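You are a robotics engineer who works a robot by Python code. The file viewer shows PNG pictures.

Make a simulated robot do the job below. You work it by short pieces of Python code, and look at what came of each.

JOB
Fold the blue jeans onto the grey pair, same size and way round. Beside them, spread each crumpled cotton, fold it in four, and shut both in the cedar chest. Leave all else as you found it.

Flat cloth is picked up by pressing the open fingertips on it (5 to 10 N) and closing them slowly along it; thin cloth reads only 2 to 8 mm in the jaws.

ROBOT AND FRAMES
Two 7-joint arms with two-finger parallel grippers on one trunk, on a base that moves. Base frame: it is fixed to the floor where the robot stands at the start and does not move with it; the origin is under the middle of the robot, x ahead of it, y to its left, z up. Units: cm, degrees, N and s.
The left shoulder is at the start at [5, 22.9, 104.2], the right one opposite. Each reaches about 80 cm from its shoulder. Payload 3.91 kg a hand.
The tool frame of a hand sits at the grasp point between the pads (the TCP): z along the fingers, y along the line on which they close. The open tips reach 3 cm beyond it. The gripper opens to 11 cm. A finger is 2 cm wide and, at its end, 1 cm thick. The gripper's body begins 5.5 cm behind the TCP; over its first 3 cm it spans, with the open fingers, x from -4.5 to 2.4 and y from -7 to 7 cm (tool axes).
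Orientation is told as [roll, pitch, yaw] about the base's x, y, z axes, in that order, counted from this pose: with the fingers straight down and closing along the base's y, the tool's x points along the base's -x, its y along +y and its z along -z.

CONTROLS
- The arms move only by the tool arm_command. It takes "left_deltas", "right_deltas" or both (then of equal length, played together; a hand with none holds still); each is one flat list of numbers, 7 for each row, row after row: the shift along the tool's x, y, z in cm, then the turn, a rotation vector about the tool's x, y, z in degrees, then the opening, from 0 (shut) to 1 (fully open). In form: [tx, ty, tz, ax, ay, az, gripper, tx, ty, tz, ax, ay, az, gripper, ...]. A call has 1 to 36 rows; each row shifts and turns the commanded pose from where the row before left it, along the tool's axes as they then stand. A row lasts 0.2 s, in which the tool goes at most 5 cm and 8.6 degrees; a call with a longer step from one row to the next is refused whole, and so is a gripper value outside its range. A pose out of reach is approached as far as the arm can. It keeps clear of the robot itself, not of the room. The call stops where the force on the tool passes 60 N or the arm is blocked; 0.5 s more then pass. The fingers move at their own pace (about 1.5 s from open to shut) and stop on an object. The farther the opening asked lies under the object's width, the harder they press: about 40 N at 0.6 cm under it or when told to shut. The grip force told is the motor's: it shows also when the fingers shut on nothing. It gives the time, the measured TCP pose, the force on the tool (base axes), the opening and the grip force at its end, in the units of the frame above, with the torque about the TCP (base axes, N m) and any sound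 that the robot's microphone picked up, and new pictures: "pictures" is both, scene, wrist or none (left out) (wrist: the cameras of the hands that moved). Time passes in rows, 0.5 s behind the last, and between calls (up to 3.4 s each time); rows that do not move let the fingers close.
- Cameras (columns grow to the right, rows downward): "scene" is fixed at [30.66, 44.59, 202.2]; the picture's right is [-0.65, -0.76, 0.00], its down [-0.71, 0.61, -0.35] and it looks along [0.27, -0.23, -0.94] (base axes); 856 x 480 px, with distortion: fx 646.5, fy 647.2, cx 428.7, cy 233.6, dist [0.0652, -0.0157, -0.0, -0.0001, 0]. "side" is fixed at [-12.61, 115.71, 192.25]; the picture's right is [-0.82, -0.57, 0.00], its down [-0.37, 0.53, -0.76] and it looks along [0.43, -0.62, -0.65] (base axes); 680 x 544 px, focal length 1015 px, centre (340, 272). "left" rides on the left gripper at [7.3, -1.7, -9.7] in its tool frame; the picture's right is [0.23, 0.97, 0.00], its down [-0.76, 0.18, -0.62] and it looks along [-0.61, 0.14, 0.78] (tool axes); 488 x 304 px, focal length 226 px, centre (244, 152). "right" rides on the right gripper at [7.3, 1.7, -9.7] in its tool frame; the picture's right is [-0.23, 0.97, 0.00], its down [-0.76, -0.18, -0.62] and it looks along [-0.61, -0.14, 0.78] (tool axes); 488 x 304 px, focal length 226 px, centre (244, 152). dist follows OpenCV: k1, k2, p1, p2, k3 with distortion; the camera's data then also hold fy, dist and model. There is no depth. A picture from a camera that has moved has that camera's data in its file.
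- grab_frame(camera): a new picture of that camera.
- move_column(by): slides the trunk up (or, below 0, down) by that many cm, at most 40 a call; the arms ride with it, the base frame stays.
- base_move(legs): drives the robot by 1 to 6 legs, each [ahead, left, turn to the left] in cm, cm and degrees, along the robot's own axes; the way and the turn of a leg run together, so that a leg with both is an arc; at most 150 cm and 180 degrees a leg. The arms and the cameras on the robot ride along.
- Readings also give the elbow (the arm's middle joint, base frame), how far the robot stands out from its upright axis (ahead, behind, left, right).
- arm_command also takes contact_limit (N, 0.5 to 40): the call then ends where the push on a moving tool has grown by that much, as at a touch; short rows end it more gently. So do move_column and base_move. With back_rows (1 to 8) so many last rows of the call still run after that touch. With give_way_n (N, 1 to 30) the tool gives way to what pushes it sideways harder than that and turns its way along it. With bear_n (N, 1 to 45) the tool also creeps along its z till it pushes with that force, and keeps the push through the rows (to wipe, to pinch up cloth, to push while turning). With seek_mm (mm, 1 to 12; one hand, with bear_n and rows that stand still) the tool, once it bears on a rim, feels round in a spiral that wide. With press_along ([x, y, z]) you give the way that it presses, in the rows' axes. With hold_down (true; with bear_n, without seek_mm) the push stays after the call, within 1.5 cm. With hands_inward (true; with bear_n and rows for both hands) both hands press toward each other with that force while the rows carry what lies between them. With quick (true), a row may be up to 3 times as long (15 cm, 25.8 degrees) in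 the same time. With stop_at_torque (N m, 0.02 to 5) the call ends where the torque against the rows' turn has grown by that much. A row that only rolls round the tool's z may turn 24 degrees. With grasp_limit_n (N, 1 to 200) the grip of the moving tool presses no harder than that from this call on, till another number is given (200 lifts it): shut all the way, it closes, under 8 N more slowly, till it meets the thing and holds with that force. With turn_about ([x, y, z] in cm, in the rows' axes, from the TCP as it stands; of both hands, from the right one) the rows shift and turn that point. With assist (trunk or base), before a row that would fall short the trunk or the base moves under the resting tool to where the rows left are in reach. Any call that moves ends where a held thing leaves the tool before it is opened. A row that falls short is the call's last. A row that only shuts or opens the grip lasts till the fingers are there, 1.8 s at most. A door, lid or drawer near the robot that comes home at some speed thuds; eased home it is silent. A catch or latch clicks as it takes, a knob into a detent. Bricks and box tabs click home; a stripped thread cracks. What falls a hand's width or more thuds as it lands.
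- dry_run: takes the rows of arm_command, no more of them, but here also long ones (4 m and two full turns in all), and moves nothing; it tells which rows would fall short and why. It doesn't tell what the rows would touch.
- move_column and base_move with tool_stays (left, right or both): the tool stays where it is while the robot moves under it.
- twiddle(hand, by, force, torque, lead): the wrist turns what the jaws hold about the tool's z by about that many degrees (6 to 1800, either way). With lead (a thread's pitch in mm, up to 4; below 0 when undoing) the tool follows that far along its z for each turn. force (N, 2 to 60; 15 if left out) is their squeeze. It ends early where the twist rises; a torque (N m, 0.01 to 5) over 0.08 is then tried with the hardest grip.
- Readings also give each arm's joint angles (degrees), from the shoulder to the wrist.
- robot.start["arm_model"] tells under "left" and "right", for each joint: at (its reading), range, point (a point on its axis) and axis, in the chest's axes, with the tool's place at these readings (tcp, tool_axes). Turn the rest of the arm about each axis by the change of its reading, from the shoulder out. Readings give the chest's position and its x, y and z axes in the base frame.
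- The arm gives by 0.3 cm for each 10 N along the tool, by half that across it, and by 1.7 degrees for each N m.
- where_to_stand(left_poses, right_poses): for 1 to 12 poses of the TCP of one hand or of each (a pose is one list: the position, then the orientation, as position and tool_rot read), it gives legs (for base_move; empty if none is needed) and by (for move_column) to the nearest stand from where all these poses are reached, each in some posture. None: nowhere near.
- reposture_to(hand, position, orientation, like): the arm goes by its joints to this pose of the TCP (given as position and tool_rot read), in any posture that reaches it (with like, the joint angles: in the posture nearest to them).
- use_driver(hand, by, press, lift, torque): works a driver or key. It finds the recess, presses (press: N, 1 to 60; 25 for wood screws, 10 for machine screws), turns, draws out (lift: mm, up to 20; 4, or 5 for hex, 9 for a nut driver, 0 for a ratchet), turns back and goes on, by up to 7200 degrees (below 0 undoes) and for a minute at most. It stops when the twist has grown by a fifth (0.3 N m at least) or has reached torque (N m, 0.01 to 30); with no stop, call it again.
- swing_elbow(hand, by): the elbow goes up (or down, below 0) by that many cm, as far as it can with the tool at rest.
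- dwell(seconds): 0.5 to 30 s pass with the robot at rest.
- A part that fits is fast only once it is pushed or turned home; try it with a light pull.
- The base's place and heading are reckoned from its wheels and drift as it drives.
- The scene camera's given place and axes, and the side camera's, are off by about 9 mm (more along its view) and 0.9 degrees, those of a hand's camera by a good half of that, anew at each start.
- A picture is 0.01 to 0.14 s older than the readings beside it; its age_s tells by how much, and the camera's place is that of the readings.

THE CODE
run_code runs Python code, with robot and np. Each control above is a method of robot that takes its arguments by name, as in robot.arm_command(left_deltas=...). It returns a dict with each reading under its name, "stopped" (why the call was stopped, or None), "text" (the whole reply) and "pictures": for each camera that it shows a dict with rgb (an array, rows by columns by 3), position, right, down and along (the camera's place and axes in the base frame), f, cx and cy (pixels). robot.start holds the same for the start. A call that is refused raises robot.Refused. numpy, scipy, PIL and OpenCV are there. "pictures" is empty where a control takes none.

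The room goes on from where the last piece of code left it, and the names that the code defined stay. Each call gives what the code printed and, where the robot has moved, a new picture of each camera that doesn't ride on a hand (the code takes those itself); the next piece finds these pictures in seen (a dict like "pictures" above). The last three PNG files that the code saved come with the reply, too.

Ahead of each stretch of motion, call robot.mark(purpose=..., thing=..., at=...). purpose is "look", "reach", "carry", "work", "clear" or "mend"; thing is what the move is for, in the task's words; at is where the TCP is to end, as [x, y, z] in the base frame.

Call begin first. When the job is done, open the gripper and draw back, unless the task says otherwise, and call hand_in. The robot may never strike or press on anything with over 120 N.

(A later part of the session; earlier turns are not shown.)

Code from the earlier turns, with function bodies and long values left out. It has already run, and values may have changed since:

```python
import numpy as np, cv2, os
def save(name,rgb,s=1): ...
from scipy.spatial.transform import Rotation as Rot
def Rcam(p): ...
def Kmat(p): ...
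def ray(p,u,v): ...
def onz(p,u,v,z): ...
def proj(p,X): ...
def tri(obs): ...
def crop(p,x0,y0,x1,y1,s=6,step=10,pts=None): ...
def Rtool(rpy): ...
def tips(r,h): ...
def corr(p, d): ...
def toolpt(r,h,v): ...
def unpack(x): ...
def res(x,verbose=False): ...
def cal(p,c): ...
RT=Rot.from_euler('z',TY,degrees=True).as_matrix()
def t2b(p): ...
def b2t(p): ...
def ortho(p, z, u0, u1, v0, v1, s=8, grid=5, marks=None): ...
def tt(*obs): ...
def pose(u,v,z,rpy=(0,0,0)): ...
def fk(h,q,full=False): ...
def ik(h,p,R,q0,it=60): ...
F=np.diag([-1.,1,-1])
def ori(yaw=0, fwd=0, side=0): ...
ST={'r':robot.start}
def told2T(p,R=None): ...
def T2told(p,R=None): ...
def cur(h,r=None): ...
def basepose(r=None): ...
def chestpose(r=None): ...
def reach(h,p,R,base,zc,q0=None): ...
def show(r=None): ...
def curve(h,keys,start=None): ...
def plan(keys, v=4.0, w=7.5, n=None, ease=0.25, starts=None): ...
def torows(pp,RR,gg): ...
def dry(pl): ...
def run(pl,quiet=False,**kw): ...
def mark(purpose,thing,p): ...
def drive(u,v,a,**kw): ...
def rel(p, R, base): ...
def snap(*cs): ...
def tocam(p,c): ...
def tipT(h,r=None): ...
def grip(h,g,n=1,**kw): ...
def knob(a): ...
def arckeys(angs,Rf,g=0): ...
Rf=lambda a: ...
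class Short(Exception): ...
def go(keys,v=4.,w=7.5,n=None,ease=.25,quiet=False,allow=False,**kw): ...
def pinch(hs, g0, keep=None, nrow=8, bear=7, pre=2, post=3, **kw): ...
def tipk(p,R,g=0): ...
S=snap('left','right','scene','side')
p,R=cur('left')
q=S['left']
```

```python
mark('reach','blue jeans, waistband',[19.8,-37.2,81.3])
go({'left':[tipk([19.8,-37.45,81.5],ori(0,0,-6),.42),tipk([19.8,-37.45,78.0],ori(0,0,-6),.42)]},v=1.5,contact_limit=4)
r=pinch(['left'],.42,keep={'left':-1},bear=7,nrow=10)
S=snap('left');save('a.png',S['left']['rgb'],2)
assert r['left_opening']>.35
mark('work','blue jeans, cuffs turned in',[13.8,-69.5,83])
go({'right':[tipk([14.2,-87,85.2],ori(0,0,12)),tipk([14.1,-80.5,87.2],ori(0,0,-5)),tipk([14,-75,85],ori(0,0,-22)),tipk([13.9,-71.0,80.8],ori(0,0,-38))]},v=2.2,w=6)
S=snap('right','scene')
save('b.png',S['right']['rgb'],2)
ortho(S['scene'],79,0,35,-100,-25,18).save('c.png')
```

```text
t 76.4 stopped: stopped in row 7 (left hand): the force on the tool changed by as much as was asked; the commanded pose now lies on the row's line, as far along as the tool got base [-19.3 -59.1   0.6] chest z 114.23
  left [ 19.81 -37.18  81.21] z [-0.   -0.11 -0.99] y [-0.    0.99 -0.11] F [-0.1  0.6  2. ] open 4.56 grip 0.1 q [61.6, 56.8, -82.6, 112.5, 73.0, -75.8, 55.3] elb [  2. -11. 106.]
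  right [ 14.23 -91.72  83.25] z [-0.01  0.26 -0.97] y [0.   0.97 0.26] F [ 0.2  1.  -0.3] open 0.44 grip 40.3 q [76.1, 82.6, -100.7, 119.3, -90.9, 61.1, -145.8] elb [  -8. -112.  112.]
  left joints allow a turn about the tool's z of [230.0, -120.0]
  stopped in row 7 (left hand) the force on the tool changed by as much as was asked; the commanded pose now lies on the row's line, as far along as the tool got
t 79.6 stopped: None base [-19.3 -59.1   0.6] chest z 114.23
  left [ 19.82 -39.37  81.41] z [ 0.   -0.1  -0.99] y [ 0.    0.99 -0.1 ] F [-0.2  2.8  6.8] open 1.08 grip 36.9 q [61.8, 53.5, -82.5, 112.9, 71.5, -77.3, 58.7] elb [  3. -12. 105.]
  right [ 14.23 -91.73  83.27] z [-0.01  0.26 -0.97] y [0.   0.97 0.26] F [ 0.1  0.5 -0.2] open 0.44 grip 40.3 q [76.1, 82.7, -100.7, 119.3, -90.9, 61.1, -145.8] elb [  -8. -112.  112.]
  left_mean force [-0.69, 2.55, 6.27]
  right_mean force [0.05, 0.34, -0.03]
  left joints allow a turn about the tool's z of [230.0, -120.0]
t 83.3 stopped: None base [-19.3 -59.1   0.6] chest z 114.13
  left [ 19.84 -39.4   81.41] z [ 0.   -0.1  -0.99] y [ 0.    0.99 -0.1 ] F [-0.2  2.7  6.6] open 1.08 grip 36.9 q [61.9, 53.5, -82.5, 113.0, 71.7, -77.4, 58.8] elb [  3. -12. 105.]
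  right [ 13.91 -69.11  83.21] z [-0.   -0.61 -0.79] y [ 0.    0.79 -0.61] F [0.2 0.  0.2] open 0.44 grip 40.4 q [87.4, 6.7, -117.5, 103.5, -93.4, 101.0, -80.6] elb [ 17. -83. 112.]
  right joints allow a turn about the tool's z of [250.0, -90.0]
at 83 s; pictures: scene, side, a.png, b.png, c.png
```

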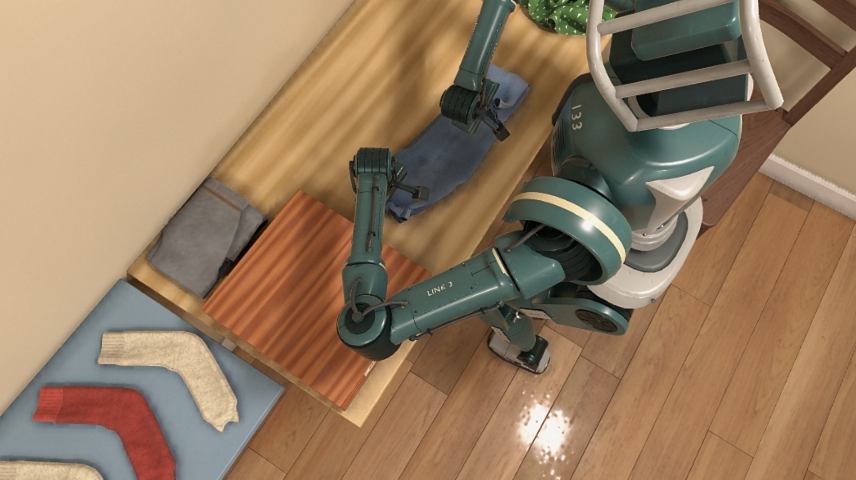

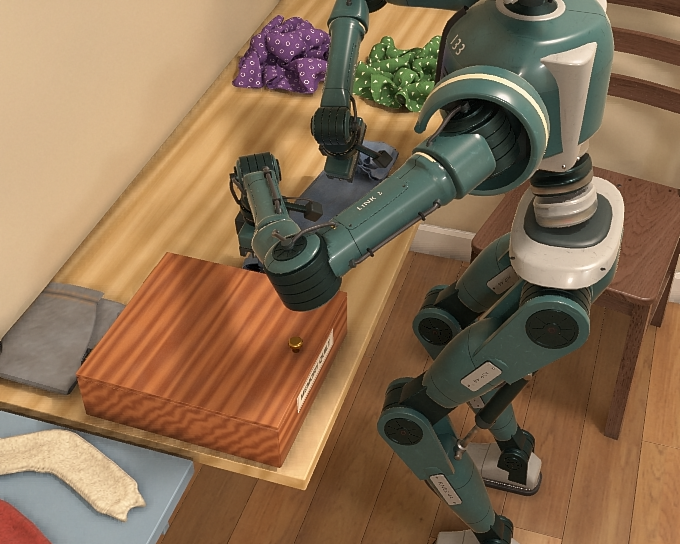

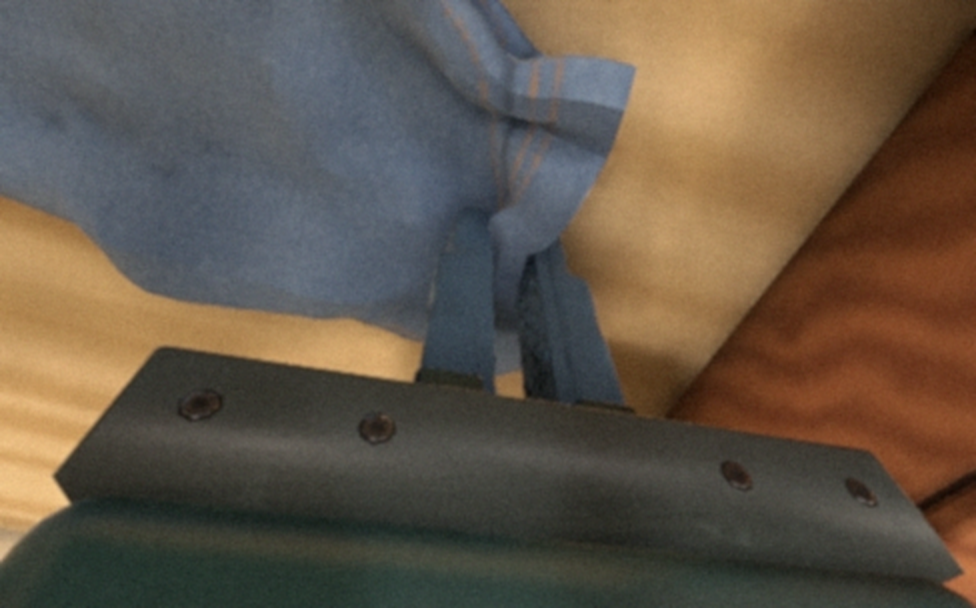

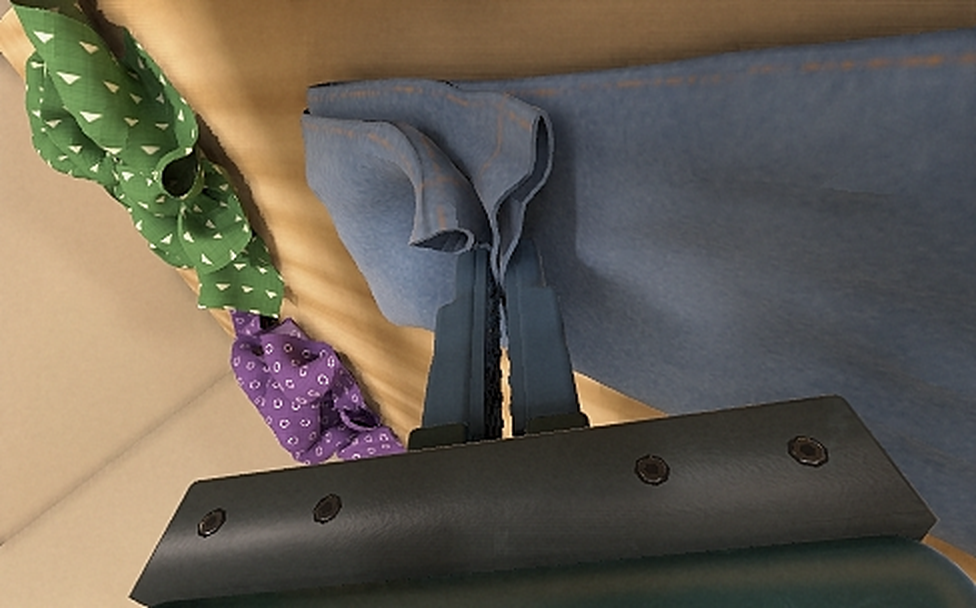

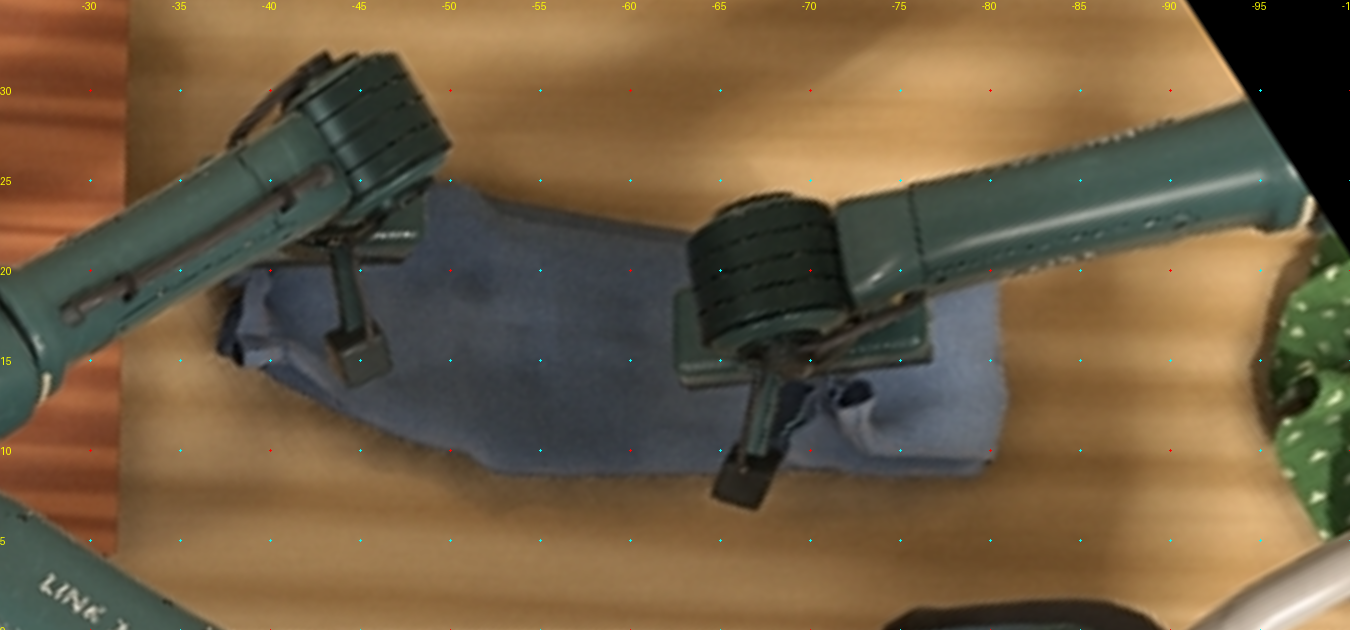

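```python
mark('clear','blue jeans, cuffs',[15,-84,93])
go({'right':[tipk([13.9,-70.7,81.3],ori(0,0,-38),.2),tipk([13.9,-68.2,83.2],ori(0,0,-34),.28),tipk([14.5,-70,88],ori(0,0,-18),.35),tipk([16,-85,91],ori(0,0,5),.45)]},v=2.5,w=6)
S=snap('right','scene','side')
save('a.png',S['right']['rgb'],2)
crop(S['side'],200,80,480,300,4,20).save('b.png')
ortho(S['scene'],79.5,0,35,-100,-25,18).save('c.png')
```

```text
t 86.6 stopped: None base [-19.3 -59.1   0.6] chest z 114.29
  left [ 19.83 -39.39  81.41] z [ 0.   -0.1  -0.99] y [ 0.    0.99 -0.1 ] F [0.  2.1 6.7] open 1.08 grip 36.7 q [61.7, 53.5, -82.6, 112.8, 71.5, -77.2, 58.7] elb [  3. -12. 105.]
  right [ 16.11 -85.23  94.03] z [-0.    0.09 -1.  ] y [0.   1.   0.09] F [0.4 0.4 0.2] open 4.78 grip 0.0 q [99.5, 69.8, -103.5, 127.1, -87.4, 80.4, -123.2] elb [  -2. -110.  116.]
  right joints allow a turn about the tool's z of [290.0, -50.0]
at 87 s; pictures: scene, side, a.png, b.png, c.png
```

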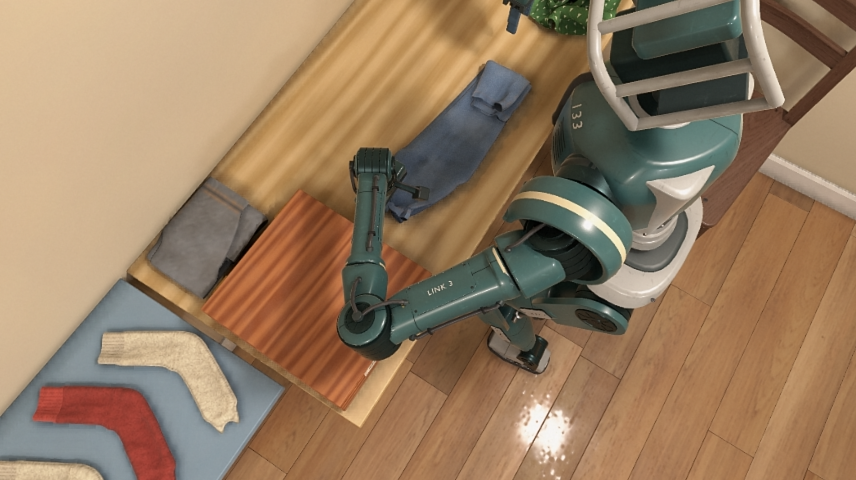

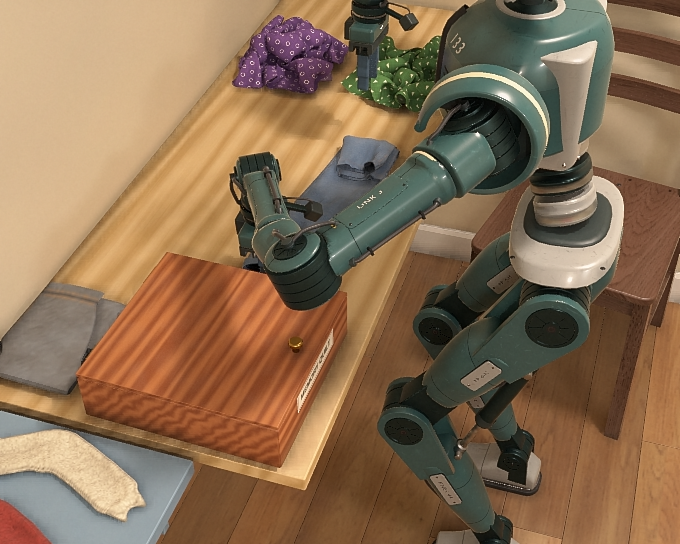

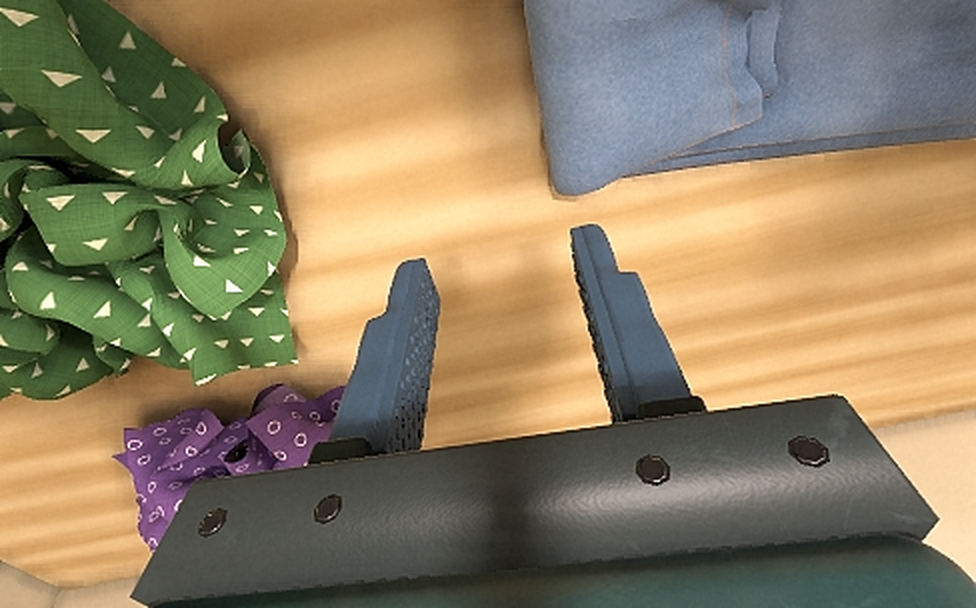

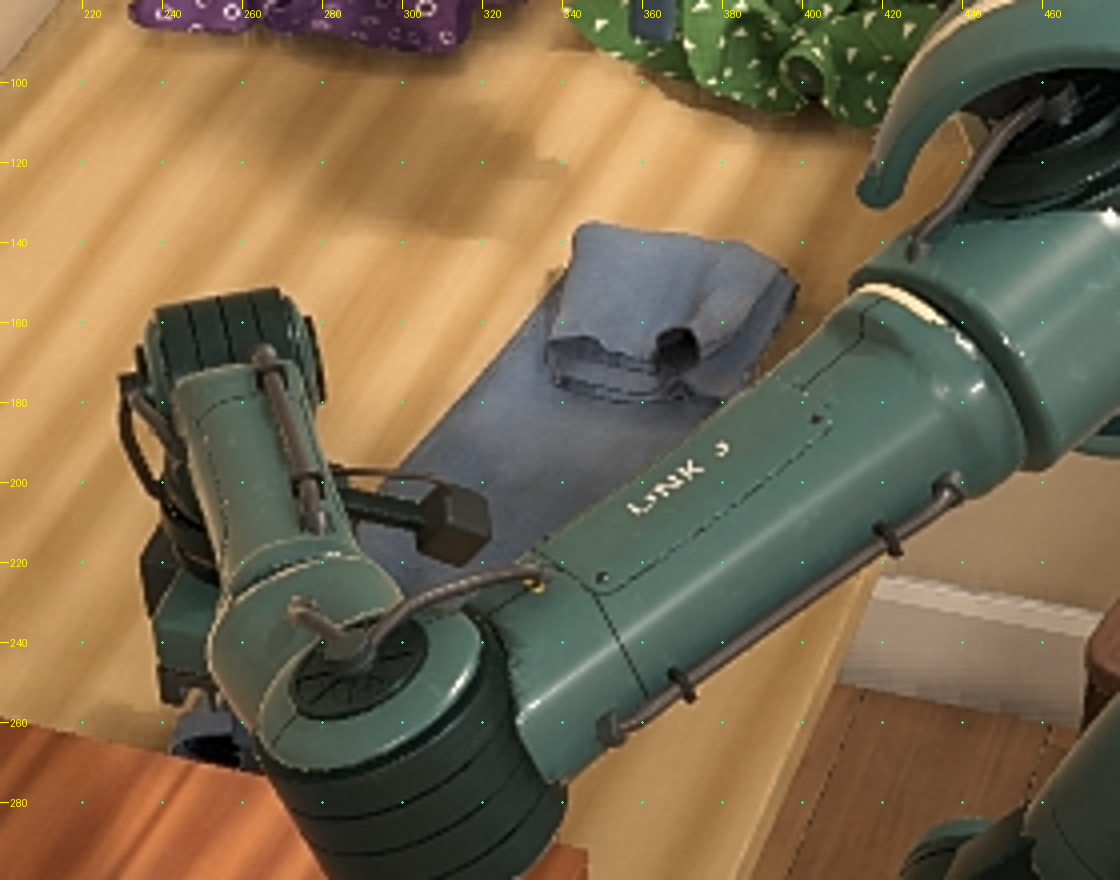

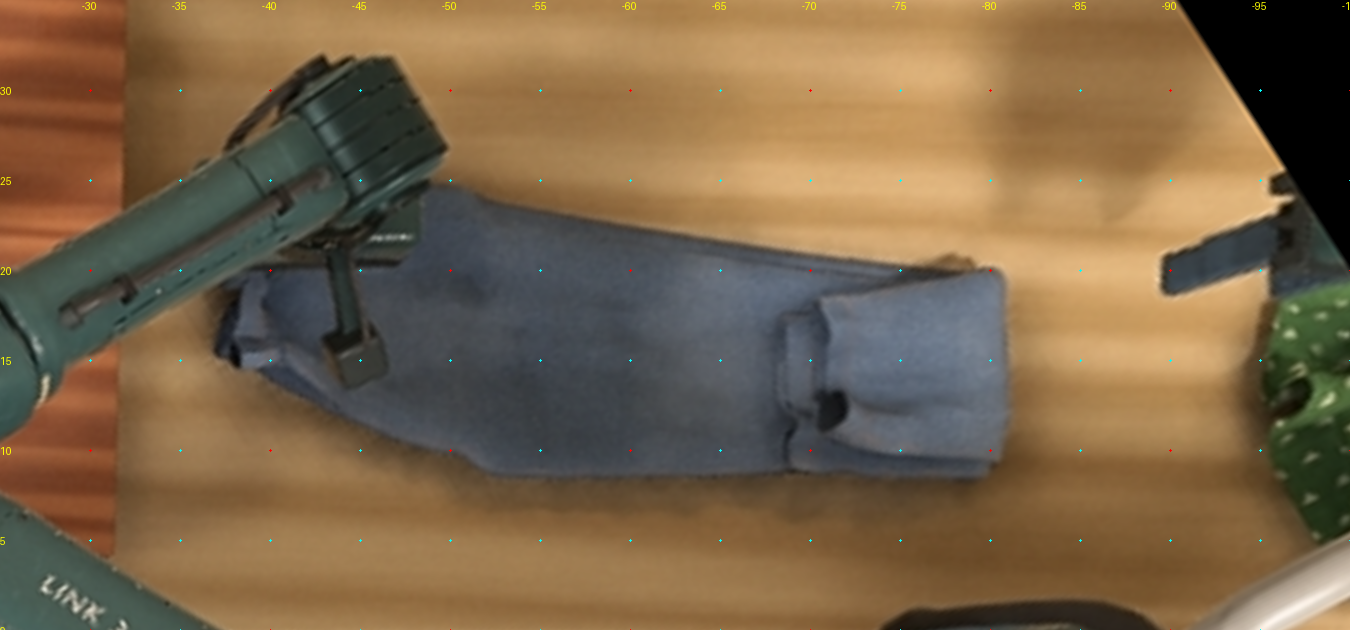

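```python
u0,v0,a0=basepose()
def rob(x,y,z): return t2b(np.array([u0,v0-.8,0])+Rot.from_euler('z',a0,degrees=True).apply([x,y,z]))
pts=[rob(x,y,z) for x in(0,5,10,15) for y,z in[(9,77.6),(0,86),(0,105)]]
crop(S['side'],370,0,680,480,3,20,pts=proj(S['side'],np.array(pts))).save('a.png')
print(proj(S['side'],np.array(pts)).round(0).reshape(4,3,2))
crop(S['scene'],440,40,760,400,3,20,pts=proj(S['scene'],np.array(pts))).save('b.png')
for u in(44,46,48,50,52,54):
    p,R=T2told([u,-36,81],ori(0));p2,R2=T2told([u,-82,81],ori(0))
    e=lambda R:list(Rot.from_matrix(R@F).as_euler('xyz',degrees=True))
    r=robot.where_to_stand(left_poses=[list(p)+e(R)],right_poses=[list(p2)+e(R2)]);print(u,r['text'].replace('\n',' '))
```

```text
[[[511. 277.]
  [525. 208.]
  [538. 113.]]

 [[482. 272.]
  [496. 202.]
  [507. 108.]]

 [[453. 266.]
  [468. 197.]
  [477. 103.]]

 [[425. 261.]
  [440. 193.]
  [447.  99.]]]
44 legs: None by: None
46 legs: None by: None
48 legs: None by: None
50 legs: None by: None
52 legs: None by: None
54 legs: None by: None
at 87 s; pictures: scene, side, a.png, b.png
```

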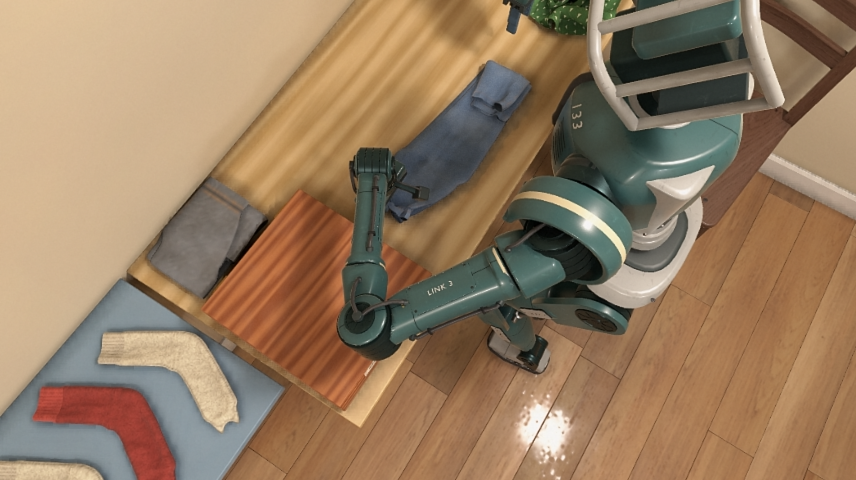

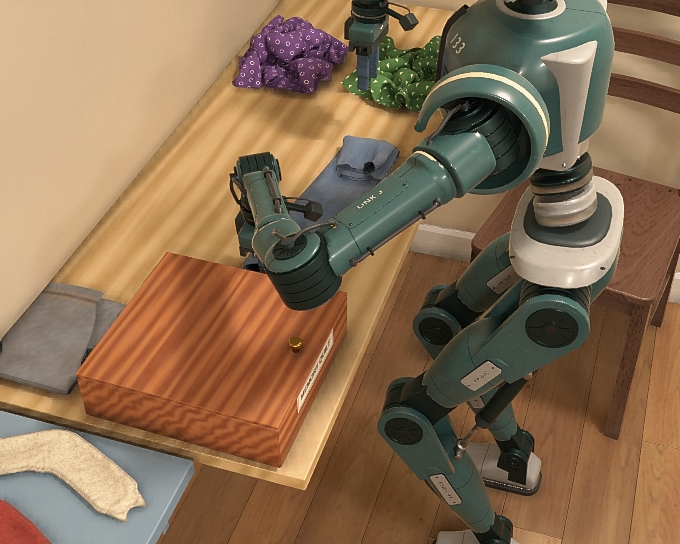

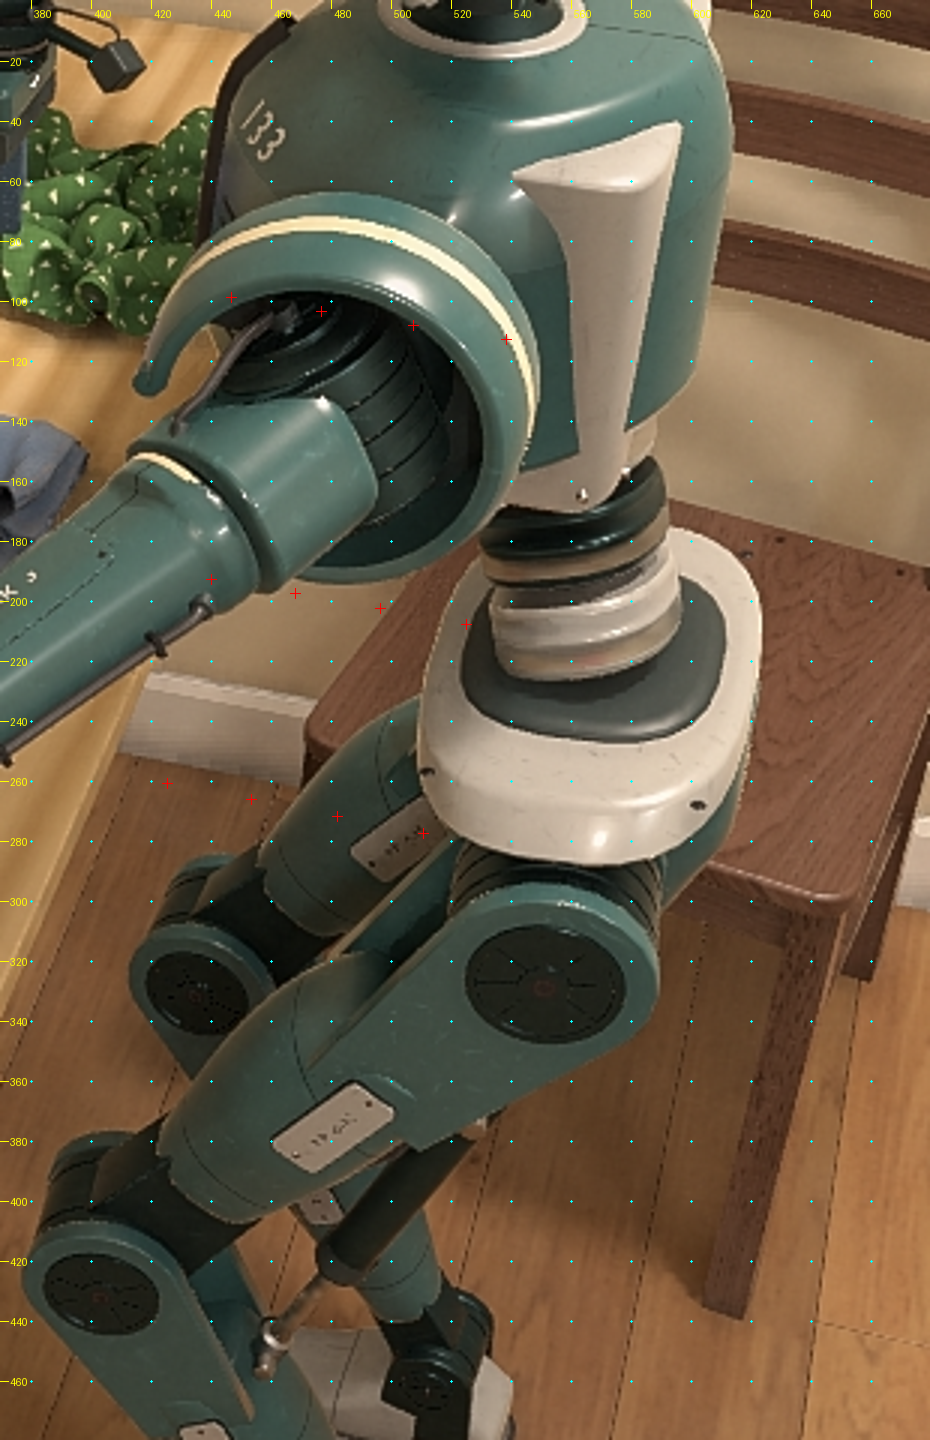

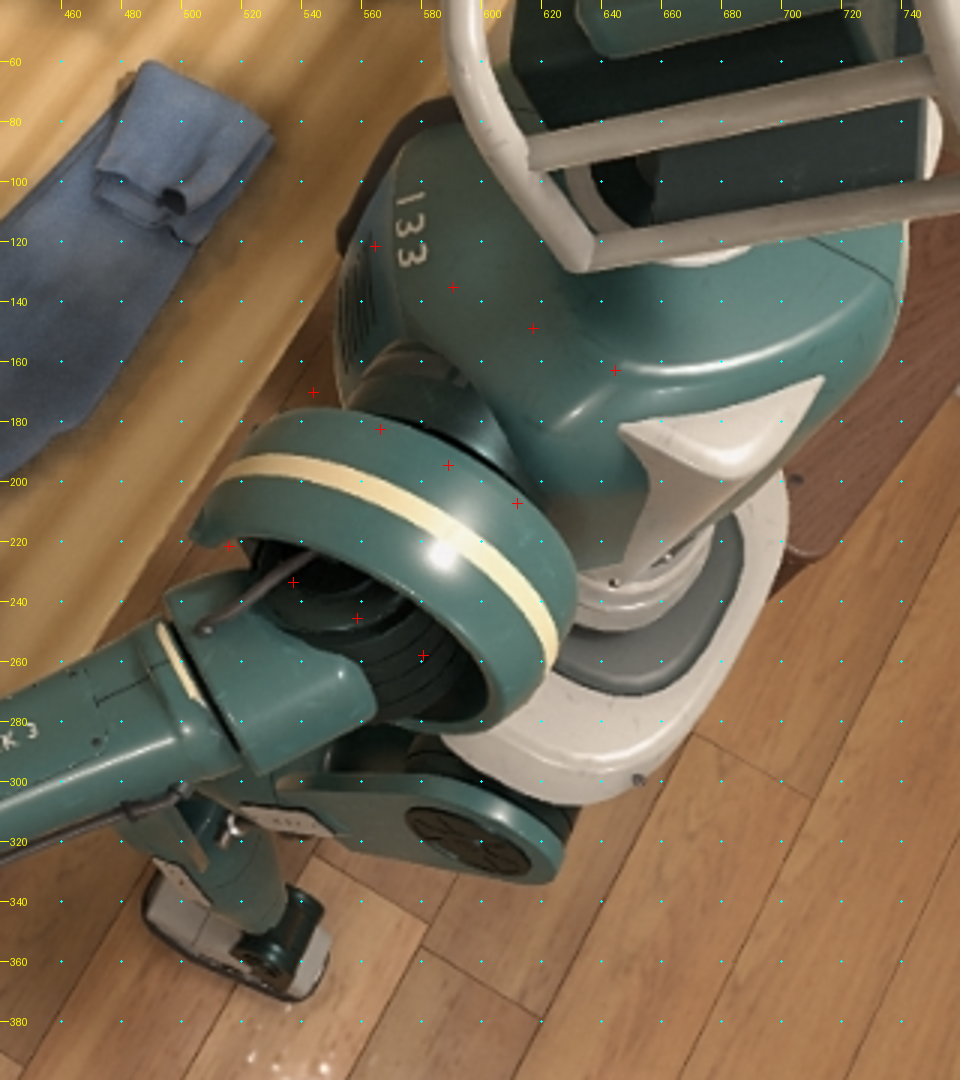

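```python
for B in[(-15,-29,0),(-15,-32,0),(-15,-29,-5)]:
    print(B)
    for tip,o in[((49.3,10,95),(0,14,-12)),((49.3,-3,98),(0,14,0)),((49.3,-14,92),(0,14,15)),((49.3,-20,83),(0,14,30))]:
        p,R,_=tipk(tip,ori(*o));print('  L',reach('left',p,R,B,114))
    for tip,o in[((45,-20.5,81),(0,20,25)),((45,-26,86),(0,20,25)),((45,-20.5,92),(0,20,25))]:
        p,R,_=tipk(tip,ori(*o));print('  R',reach('right',p,R,B,114))
ortho(snap('right')['right'],79.8,0,30,-95,-65,25,grid=2).save('a.png')
```

```text
(-15, -29, 0)
  L (array([ 84.,  42., -70.,  45.,  87., -84.,  -0.]), 0.0, array([ 14.,  13., 112.]))
  L (array([ 88.,  33., -75.,  62.,  75., -89.,  28.]), 0.0, array([ 17.,   9., 114.]))
  L (array([ 86.,  13., -84.,  56.,  63., -92.,  43.]), 0.01, array([ 21.,  -1., 112.]))
  L (array([ 77., -20., -93.,   7.,  55., -83.,  38.]), 0.18, array([ 18., -19., 108.]))
  R (array([  78.,    5.,  -98.,   60.,  -98.,   44., -128.]), 0.01, array([ 20., -53., 107.]))
  R (array([  83.,   16.,  -97.,   72.,  -95.,   48., -128.]), 0.0, array([ 20., -59., 110.]))
  R (array([  89.,    8.,  -94.,   67.,  -93.,   54., -125.]), 0.01, array([ 21., -54., 113.]))
(-15, -32, 0)
  L (array([ 85.,  41., -70.,  37.,  88., -84.,  -7.]), 0.0, array([ 15.,  10., 113.]))
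  L (array([ 88.,  36., -75.,  61.,  76., -89.,  24.]), 0.0, array([ 16.,   7., 114.]))
  L (array([ 85.,  17., -84.,  58.,  63., -91.,  42.]), 0.0, array([ 20.,  -2., 112.]))
  L (array([ 78.,  -8., -93.,  27.,  54., -88.,  44.]), 0.01, array([ 20., -15., 108.]))
  R (array([  77.,   -0.,  -98.,   54.,  -98.,   45., -128.]), 0.0, array([ 20., -53., 107.]))
  R (array([  83.,   11.,  -97.,   68.,  -96.,   48., -126.]), 0.01, array([ 21., -59., 110.]))
  R (array([  88.,    3.,  -94.,   62.,  -93.,   54., -124.]), 0.0, array([ 21., -54., 113.]))
(-15, -29, -5)
  L (array([ 82.,  52., -69.,  53.,  88., -84.,   3.]), 0.01, array([ 14.,  15., 112.]))
  L (array([ 87.,  42., -74.,  70.,  76., -90.,  31.]), 0.01, array([ 18.,  11., 113.]))
  L (array([ 85.,  22., -83.,  64.,  63., -94.,  47.]), 0.02, array([ 22.,   1., 112.]))
  L (array([ 78.,  -2., -93.,  35.,  54., -91.,  49.]), 0.01, array([ 22., -12., 107.]))
  R (array([  77.,   -3.,  -96.,   51.,  -95.,   46., -135.]), 0.01, array([ 18., -51., 107.]))
  R (array([  82.,    8.,  -96.,   64.,  -93.,   49., -133.]), 0.0, array([ 18., -57., 110.]))
  R (array([  88.,   -0.,  -93.,   59.,  -90.,   55., -130.]), 0.01, array([ 19., -53., 113.]))
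at 87 s; pictures: a.png
```

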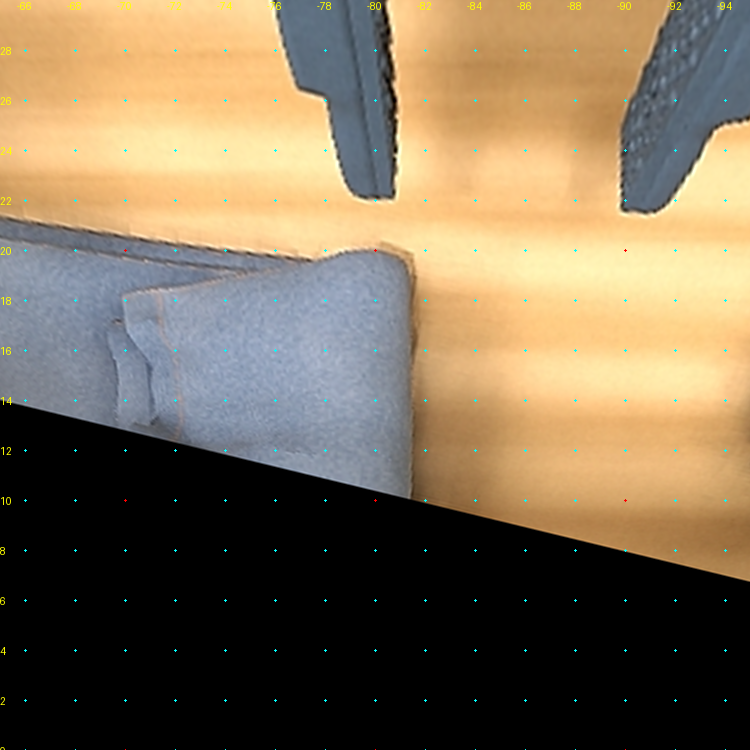

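```python
RC=ori(0,15,10)
mark('reach','blue jeans, cuff fold',[14.6,-80.4,81.6])
go({'right':[tipk([15.3,-80.2,84.5],RC,.44),tipk([15.3,-79.9,82.3],RC,.44)]},v=2.5)
go({'right':[tipk([15.3,-79.9,78.3],RC,.44)]},v=1.2,contact_limit=4)
r=pinch(['right'],.44,keep={'right':.8},bear=6,nrow=10,grasp_limit_n=22)
S=snap('right','scene')
save('a.png',S['right']['rgb'],2)
ortho(S['scene'],79.5,0,35,-100,-25,18).save('c.png')
```

```text
t 88.3 stopped: None base [-19.3 -59.1   0.6] chest z 114.17
  left [ 19.83 -39.39  81.41] z [ 0.   -0.1  -0.99] y [ 0.    0.99 -0.1 ] F [-0.2  2.2  6.8] open 1.08 grip 36.8 q [61.9, 53.5, -82.5, 112.9, 71.6, -77.3, 58.8] elb [  3. -12. 105.]
  right [ 14.47 -80.38  85.08] z [ 0.26  0.17 -0.95] y [-0.05  0.99  0.16] F [0.2 0.1 0.4] open 4.78 grip 0.0 q [86.3, 67.3, -113.0, 136.5, -123.8, 59.9, -103.3] elb [  -0. -109.  113.]
  right joints allow a turn about the tool's z of [280.0, -80.0]
t 90.6 stopped: stopped in row 5 (right hand): the force on the tool changed by as much as was asked; the commanded pose now lies on the row's line, as far along as the tool got base [-19.3 -59.1   0.6] chest z 114.16
  left [ 19.86 -39.35  81.53] z [ 0.   -0.1  -0.99] y [ 0.    0.99 -0.1 ] F [-0.1  0.2  2.5] open 1.06 grip 36.5 q [61.9, 53.6, -82.4, 113.0, 71.8, -77.4, 58.6] elb [  3. -12. 105.]
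  right [ 14.57 -80.45  81.79] z [ 0.25  0.18 -0.95] y [-0.05  0.98  0.17] F [ 0.4 -0.   2.2] open 4.78 grip 0.4 q [81.2, 65.7, -114.4, 133.1, -129.3, 56.0, -102.0] elb [   0. -109.  111.]
  right joints allow a turn about the tool's z of [290.0, -80.0]
  stopped in row 5 (right hand) the force on the tool changed by as much as was asked; the commanded pose now lies on the row's line, as far along as the tool got
t 94.0 stopped: None base [-19.3 -59.1   0.6] chest z 114.17
  left [ 19.84 -39.36  81.54] z [ 0.   -0.1  -0.99] y [ 0.    0.99 -0.1 ] F [0.4 0.2 2.3] open 1.06 grip 36.5 q [61.9, 53.6, -82.4, 113.0, 71.8, -77.4, 58.6] elb [  3. -12. 105.]
  right [ 14.49 -78.64  82.17] z [ 0.26  0.17 -0.95] y [-0.05  0.98  0.17] F [-1.1 -2.4  9.2] open 0.9 grip 23.4 q [80.5, 62.1, -113.0, 133.7, -130.4, 58.6, -97.9] elb [   2. -108.  111.]
  left_mean force [0.21, 0.32, 2.46]
  right_mean force [0.24, -2.58, 8.16]
  right joints allow a turn about the tool's z of [340.0, -90.0]
at 95 s; pictures: scene, side, a.png, c.png
```

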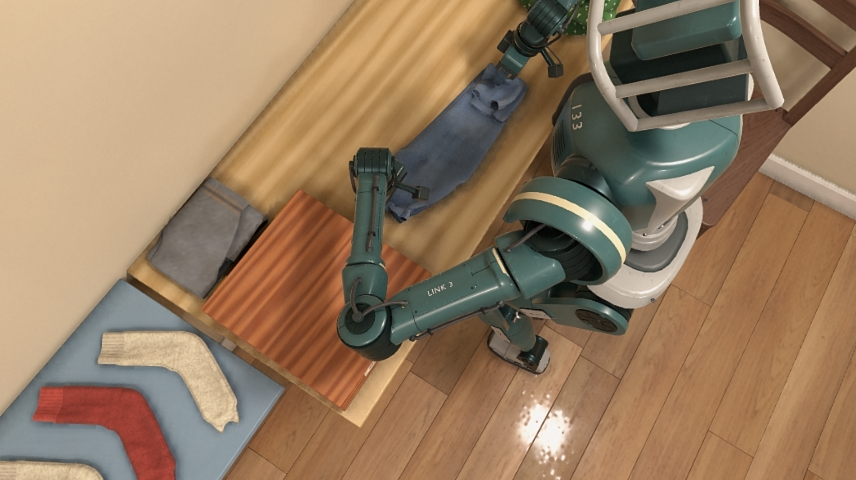

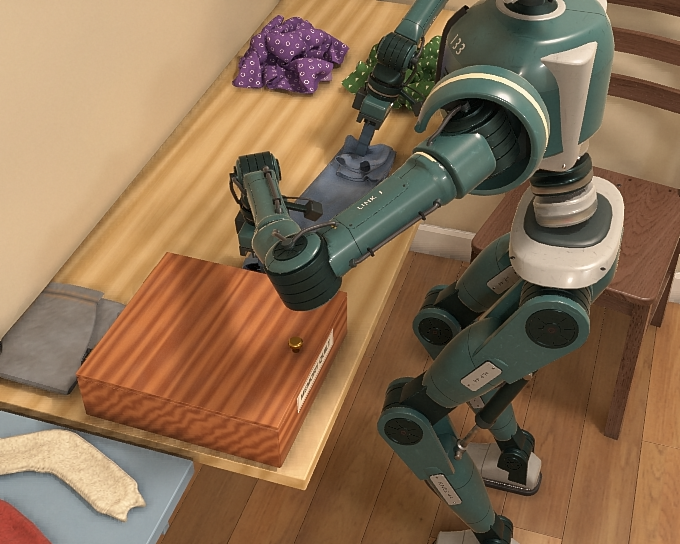

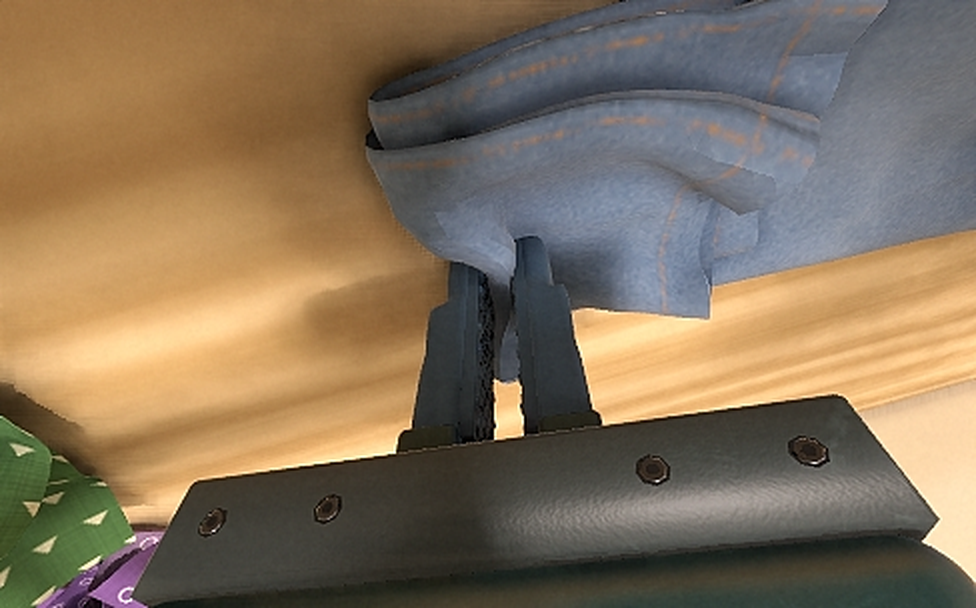

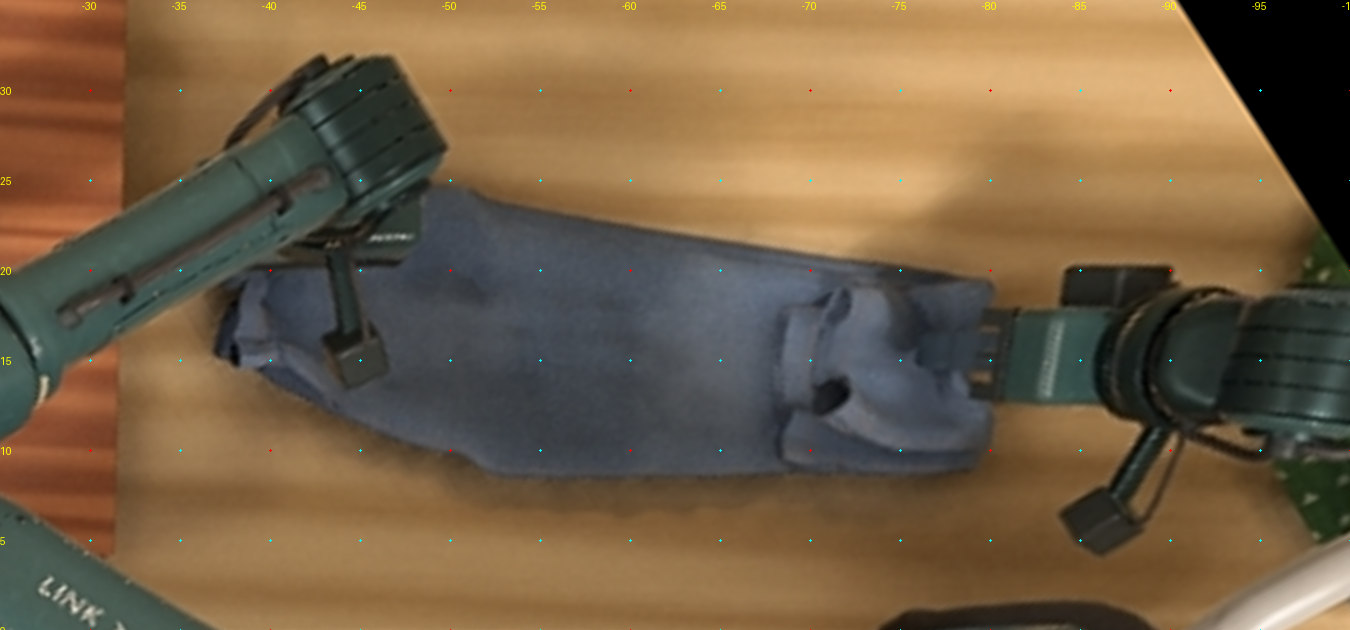

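```python
B2=(-15,-30.5,-2)
RLc=ori(0,14,-14);RRc=ori(0,17,22)
pl_,Rl_=rel(tipk([47.8,11,106],RLc)[0],RLc,B2);pr_,Rr_=rel(tipk([43.5,-21.5,93],RRc)[0],RRc,B2)
print(pl_,pr_)
mark('carry','blue jeans onto the grey pair',[44,-21.5,84])
go({'left':[tipk([20,-40.3,84],ori(0,2,-10)),tipk([27,-38,97],ori(0,6,-14)),(pl_,Rl_,0)],
    'right':[tipk([15.5,-77.2,84],ori(0,15,14)),tipk([22.5,-73.3,91],ori(0,16,20)),(pr_,Rr_,0)]},v=3)
S=snap('left','right');save('a.png',np.vstack([S['left']['rgb'],S['right']['rgb']]),2)
```

```text
[ 40.79433134 -14.08028032 108.82442139] [ 37.94803035 -48.5945125   95.66001099]
t 99.5 stopped: None base [-19.3 -59.1   0.6] chest z 114.14
  left [ 40.86 -14.15 108.67] z [ 0.24 -0.23 -0.94] y [ 0.02  0.97 -0.23] F [-0.3 -0.5 -1.5] open 1.04 grip 36.0 q [94.9, 44.9, -65.5, 39.4, 85.4, -97.4, -4.5] elb [  8. -15. 117.]
  right [ 38.01 -48.45  95.37] z [ 0.25  0.39 -0.89] y [-0.15  0.92  0.36] F [ 0.4  0.5 -0.7] open 0.8 grip 19.8 q [90.5, 1.0, -94.7, 61.3, -89.0, 58.8, -124.6] elb [ 17. -80. 114.]
  left joints allow a turn about the tool's z of [160.0, -170.0]
  right joints allow a turn about the tool's z of [300.0, -40.0]
at 100 s; pictures: scene, side, a.png
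```

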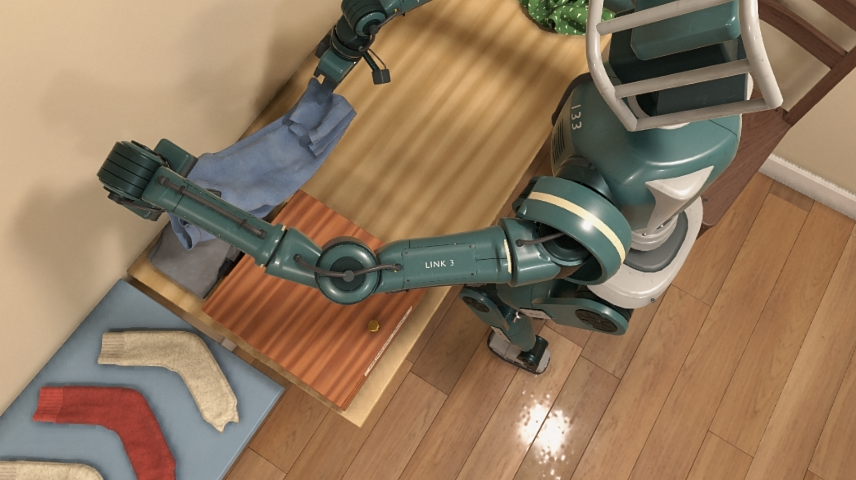

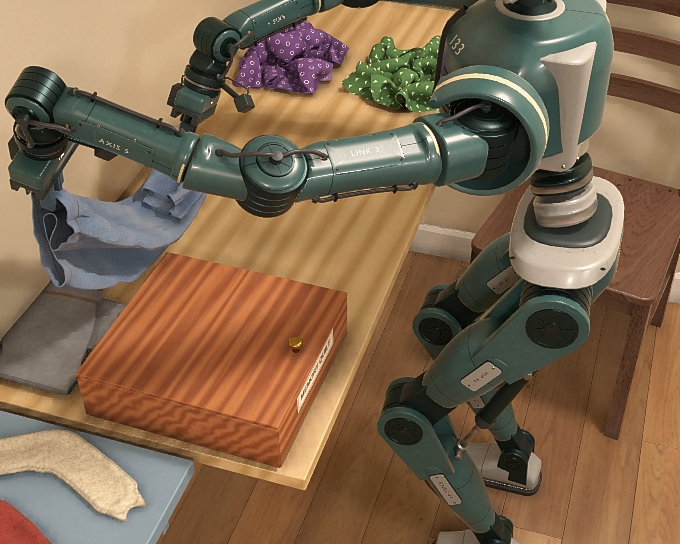

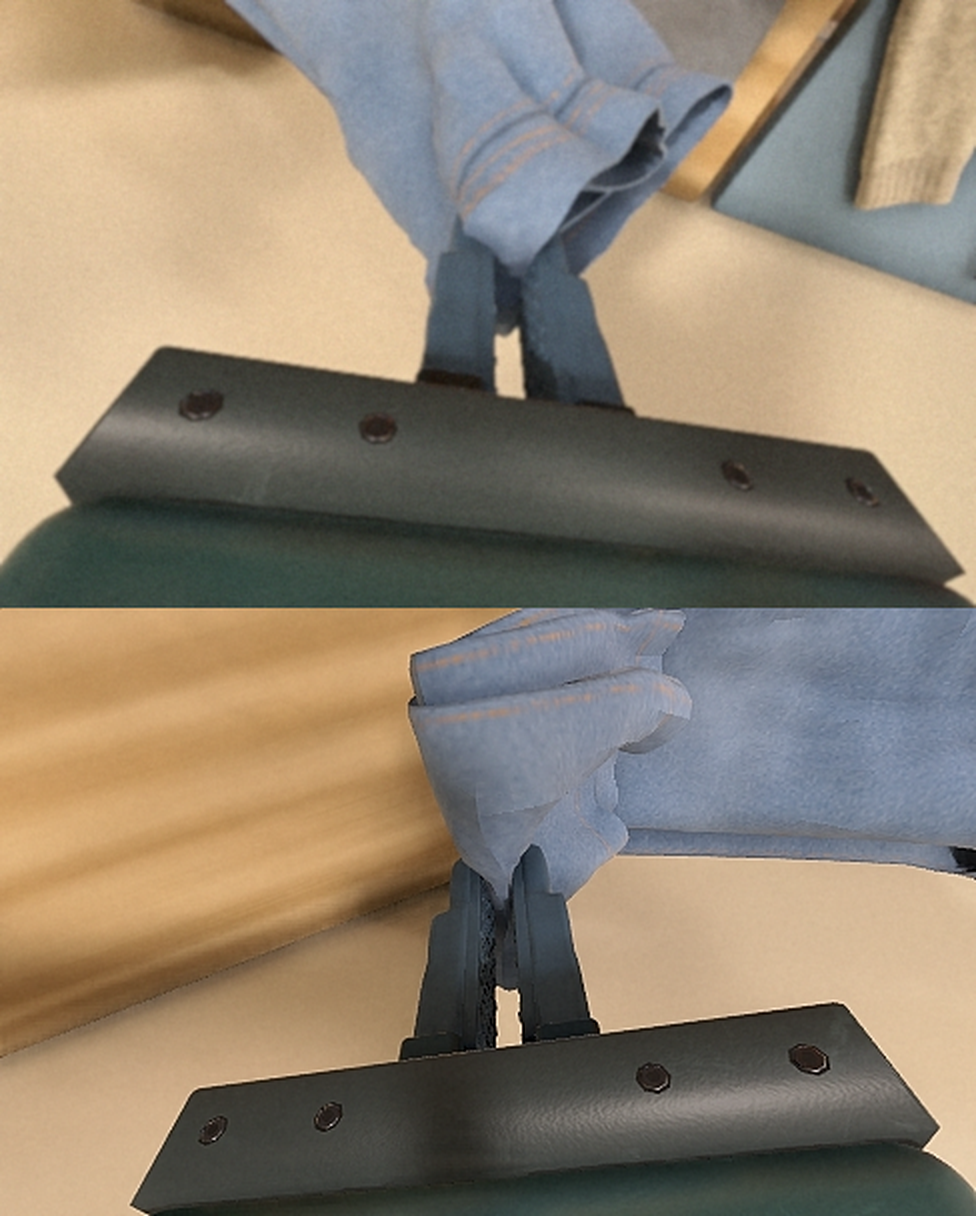

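```python
drive(*B2)
S=snap('left','right','scene','side');save('a.png',np.vstack([S['left']['rgb'],S['right']['rgb']]),2)
crop(S['scene'],0,100,300,340,5,20,pts=proj(S['scene'],t2b(np.vstack([tipT('left'),tipT('right')])))).save('b.png')
crop(S['side'],0,140,260,420,4,20,pts=proj(S['side'],t2b(np.vstack([tipT('left'),tipT('right')])))).save('c.png')
```

```text
t 103.1 stopped: None base [-14.7 -30.3  -2. ] chest z 114.15
  left [ 47.44  11.79 108.66] z [ 0.24 -0.24 -0.94] y [ 0.06  0.97 -0.23] F [-0.1 -0.3 -1.6] open 1.04 grip 35.6 q [94.8, 45.1, -65.4, 39.9, 85.3, -97.4, -3.8] elb [ 15.  12. 117.]
  right [ 42.96 -22.39  95.33] z [ 0.27  0.37 -0.89] y [-0.1   0.93  0.36] F [ 0.7  0.8 -0.5] open 0.8 grip 20.2 q [90.5, 1.1, -94.8, 61.4, -89.1, 58.7, -124.5] elb [ 20. -53. 114.]
at 105 s; pictures: scene, side, a.png, b.png, c.png
```

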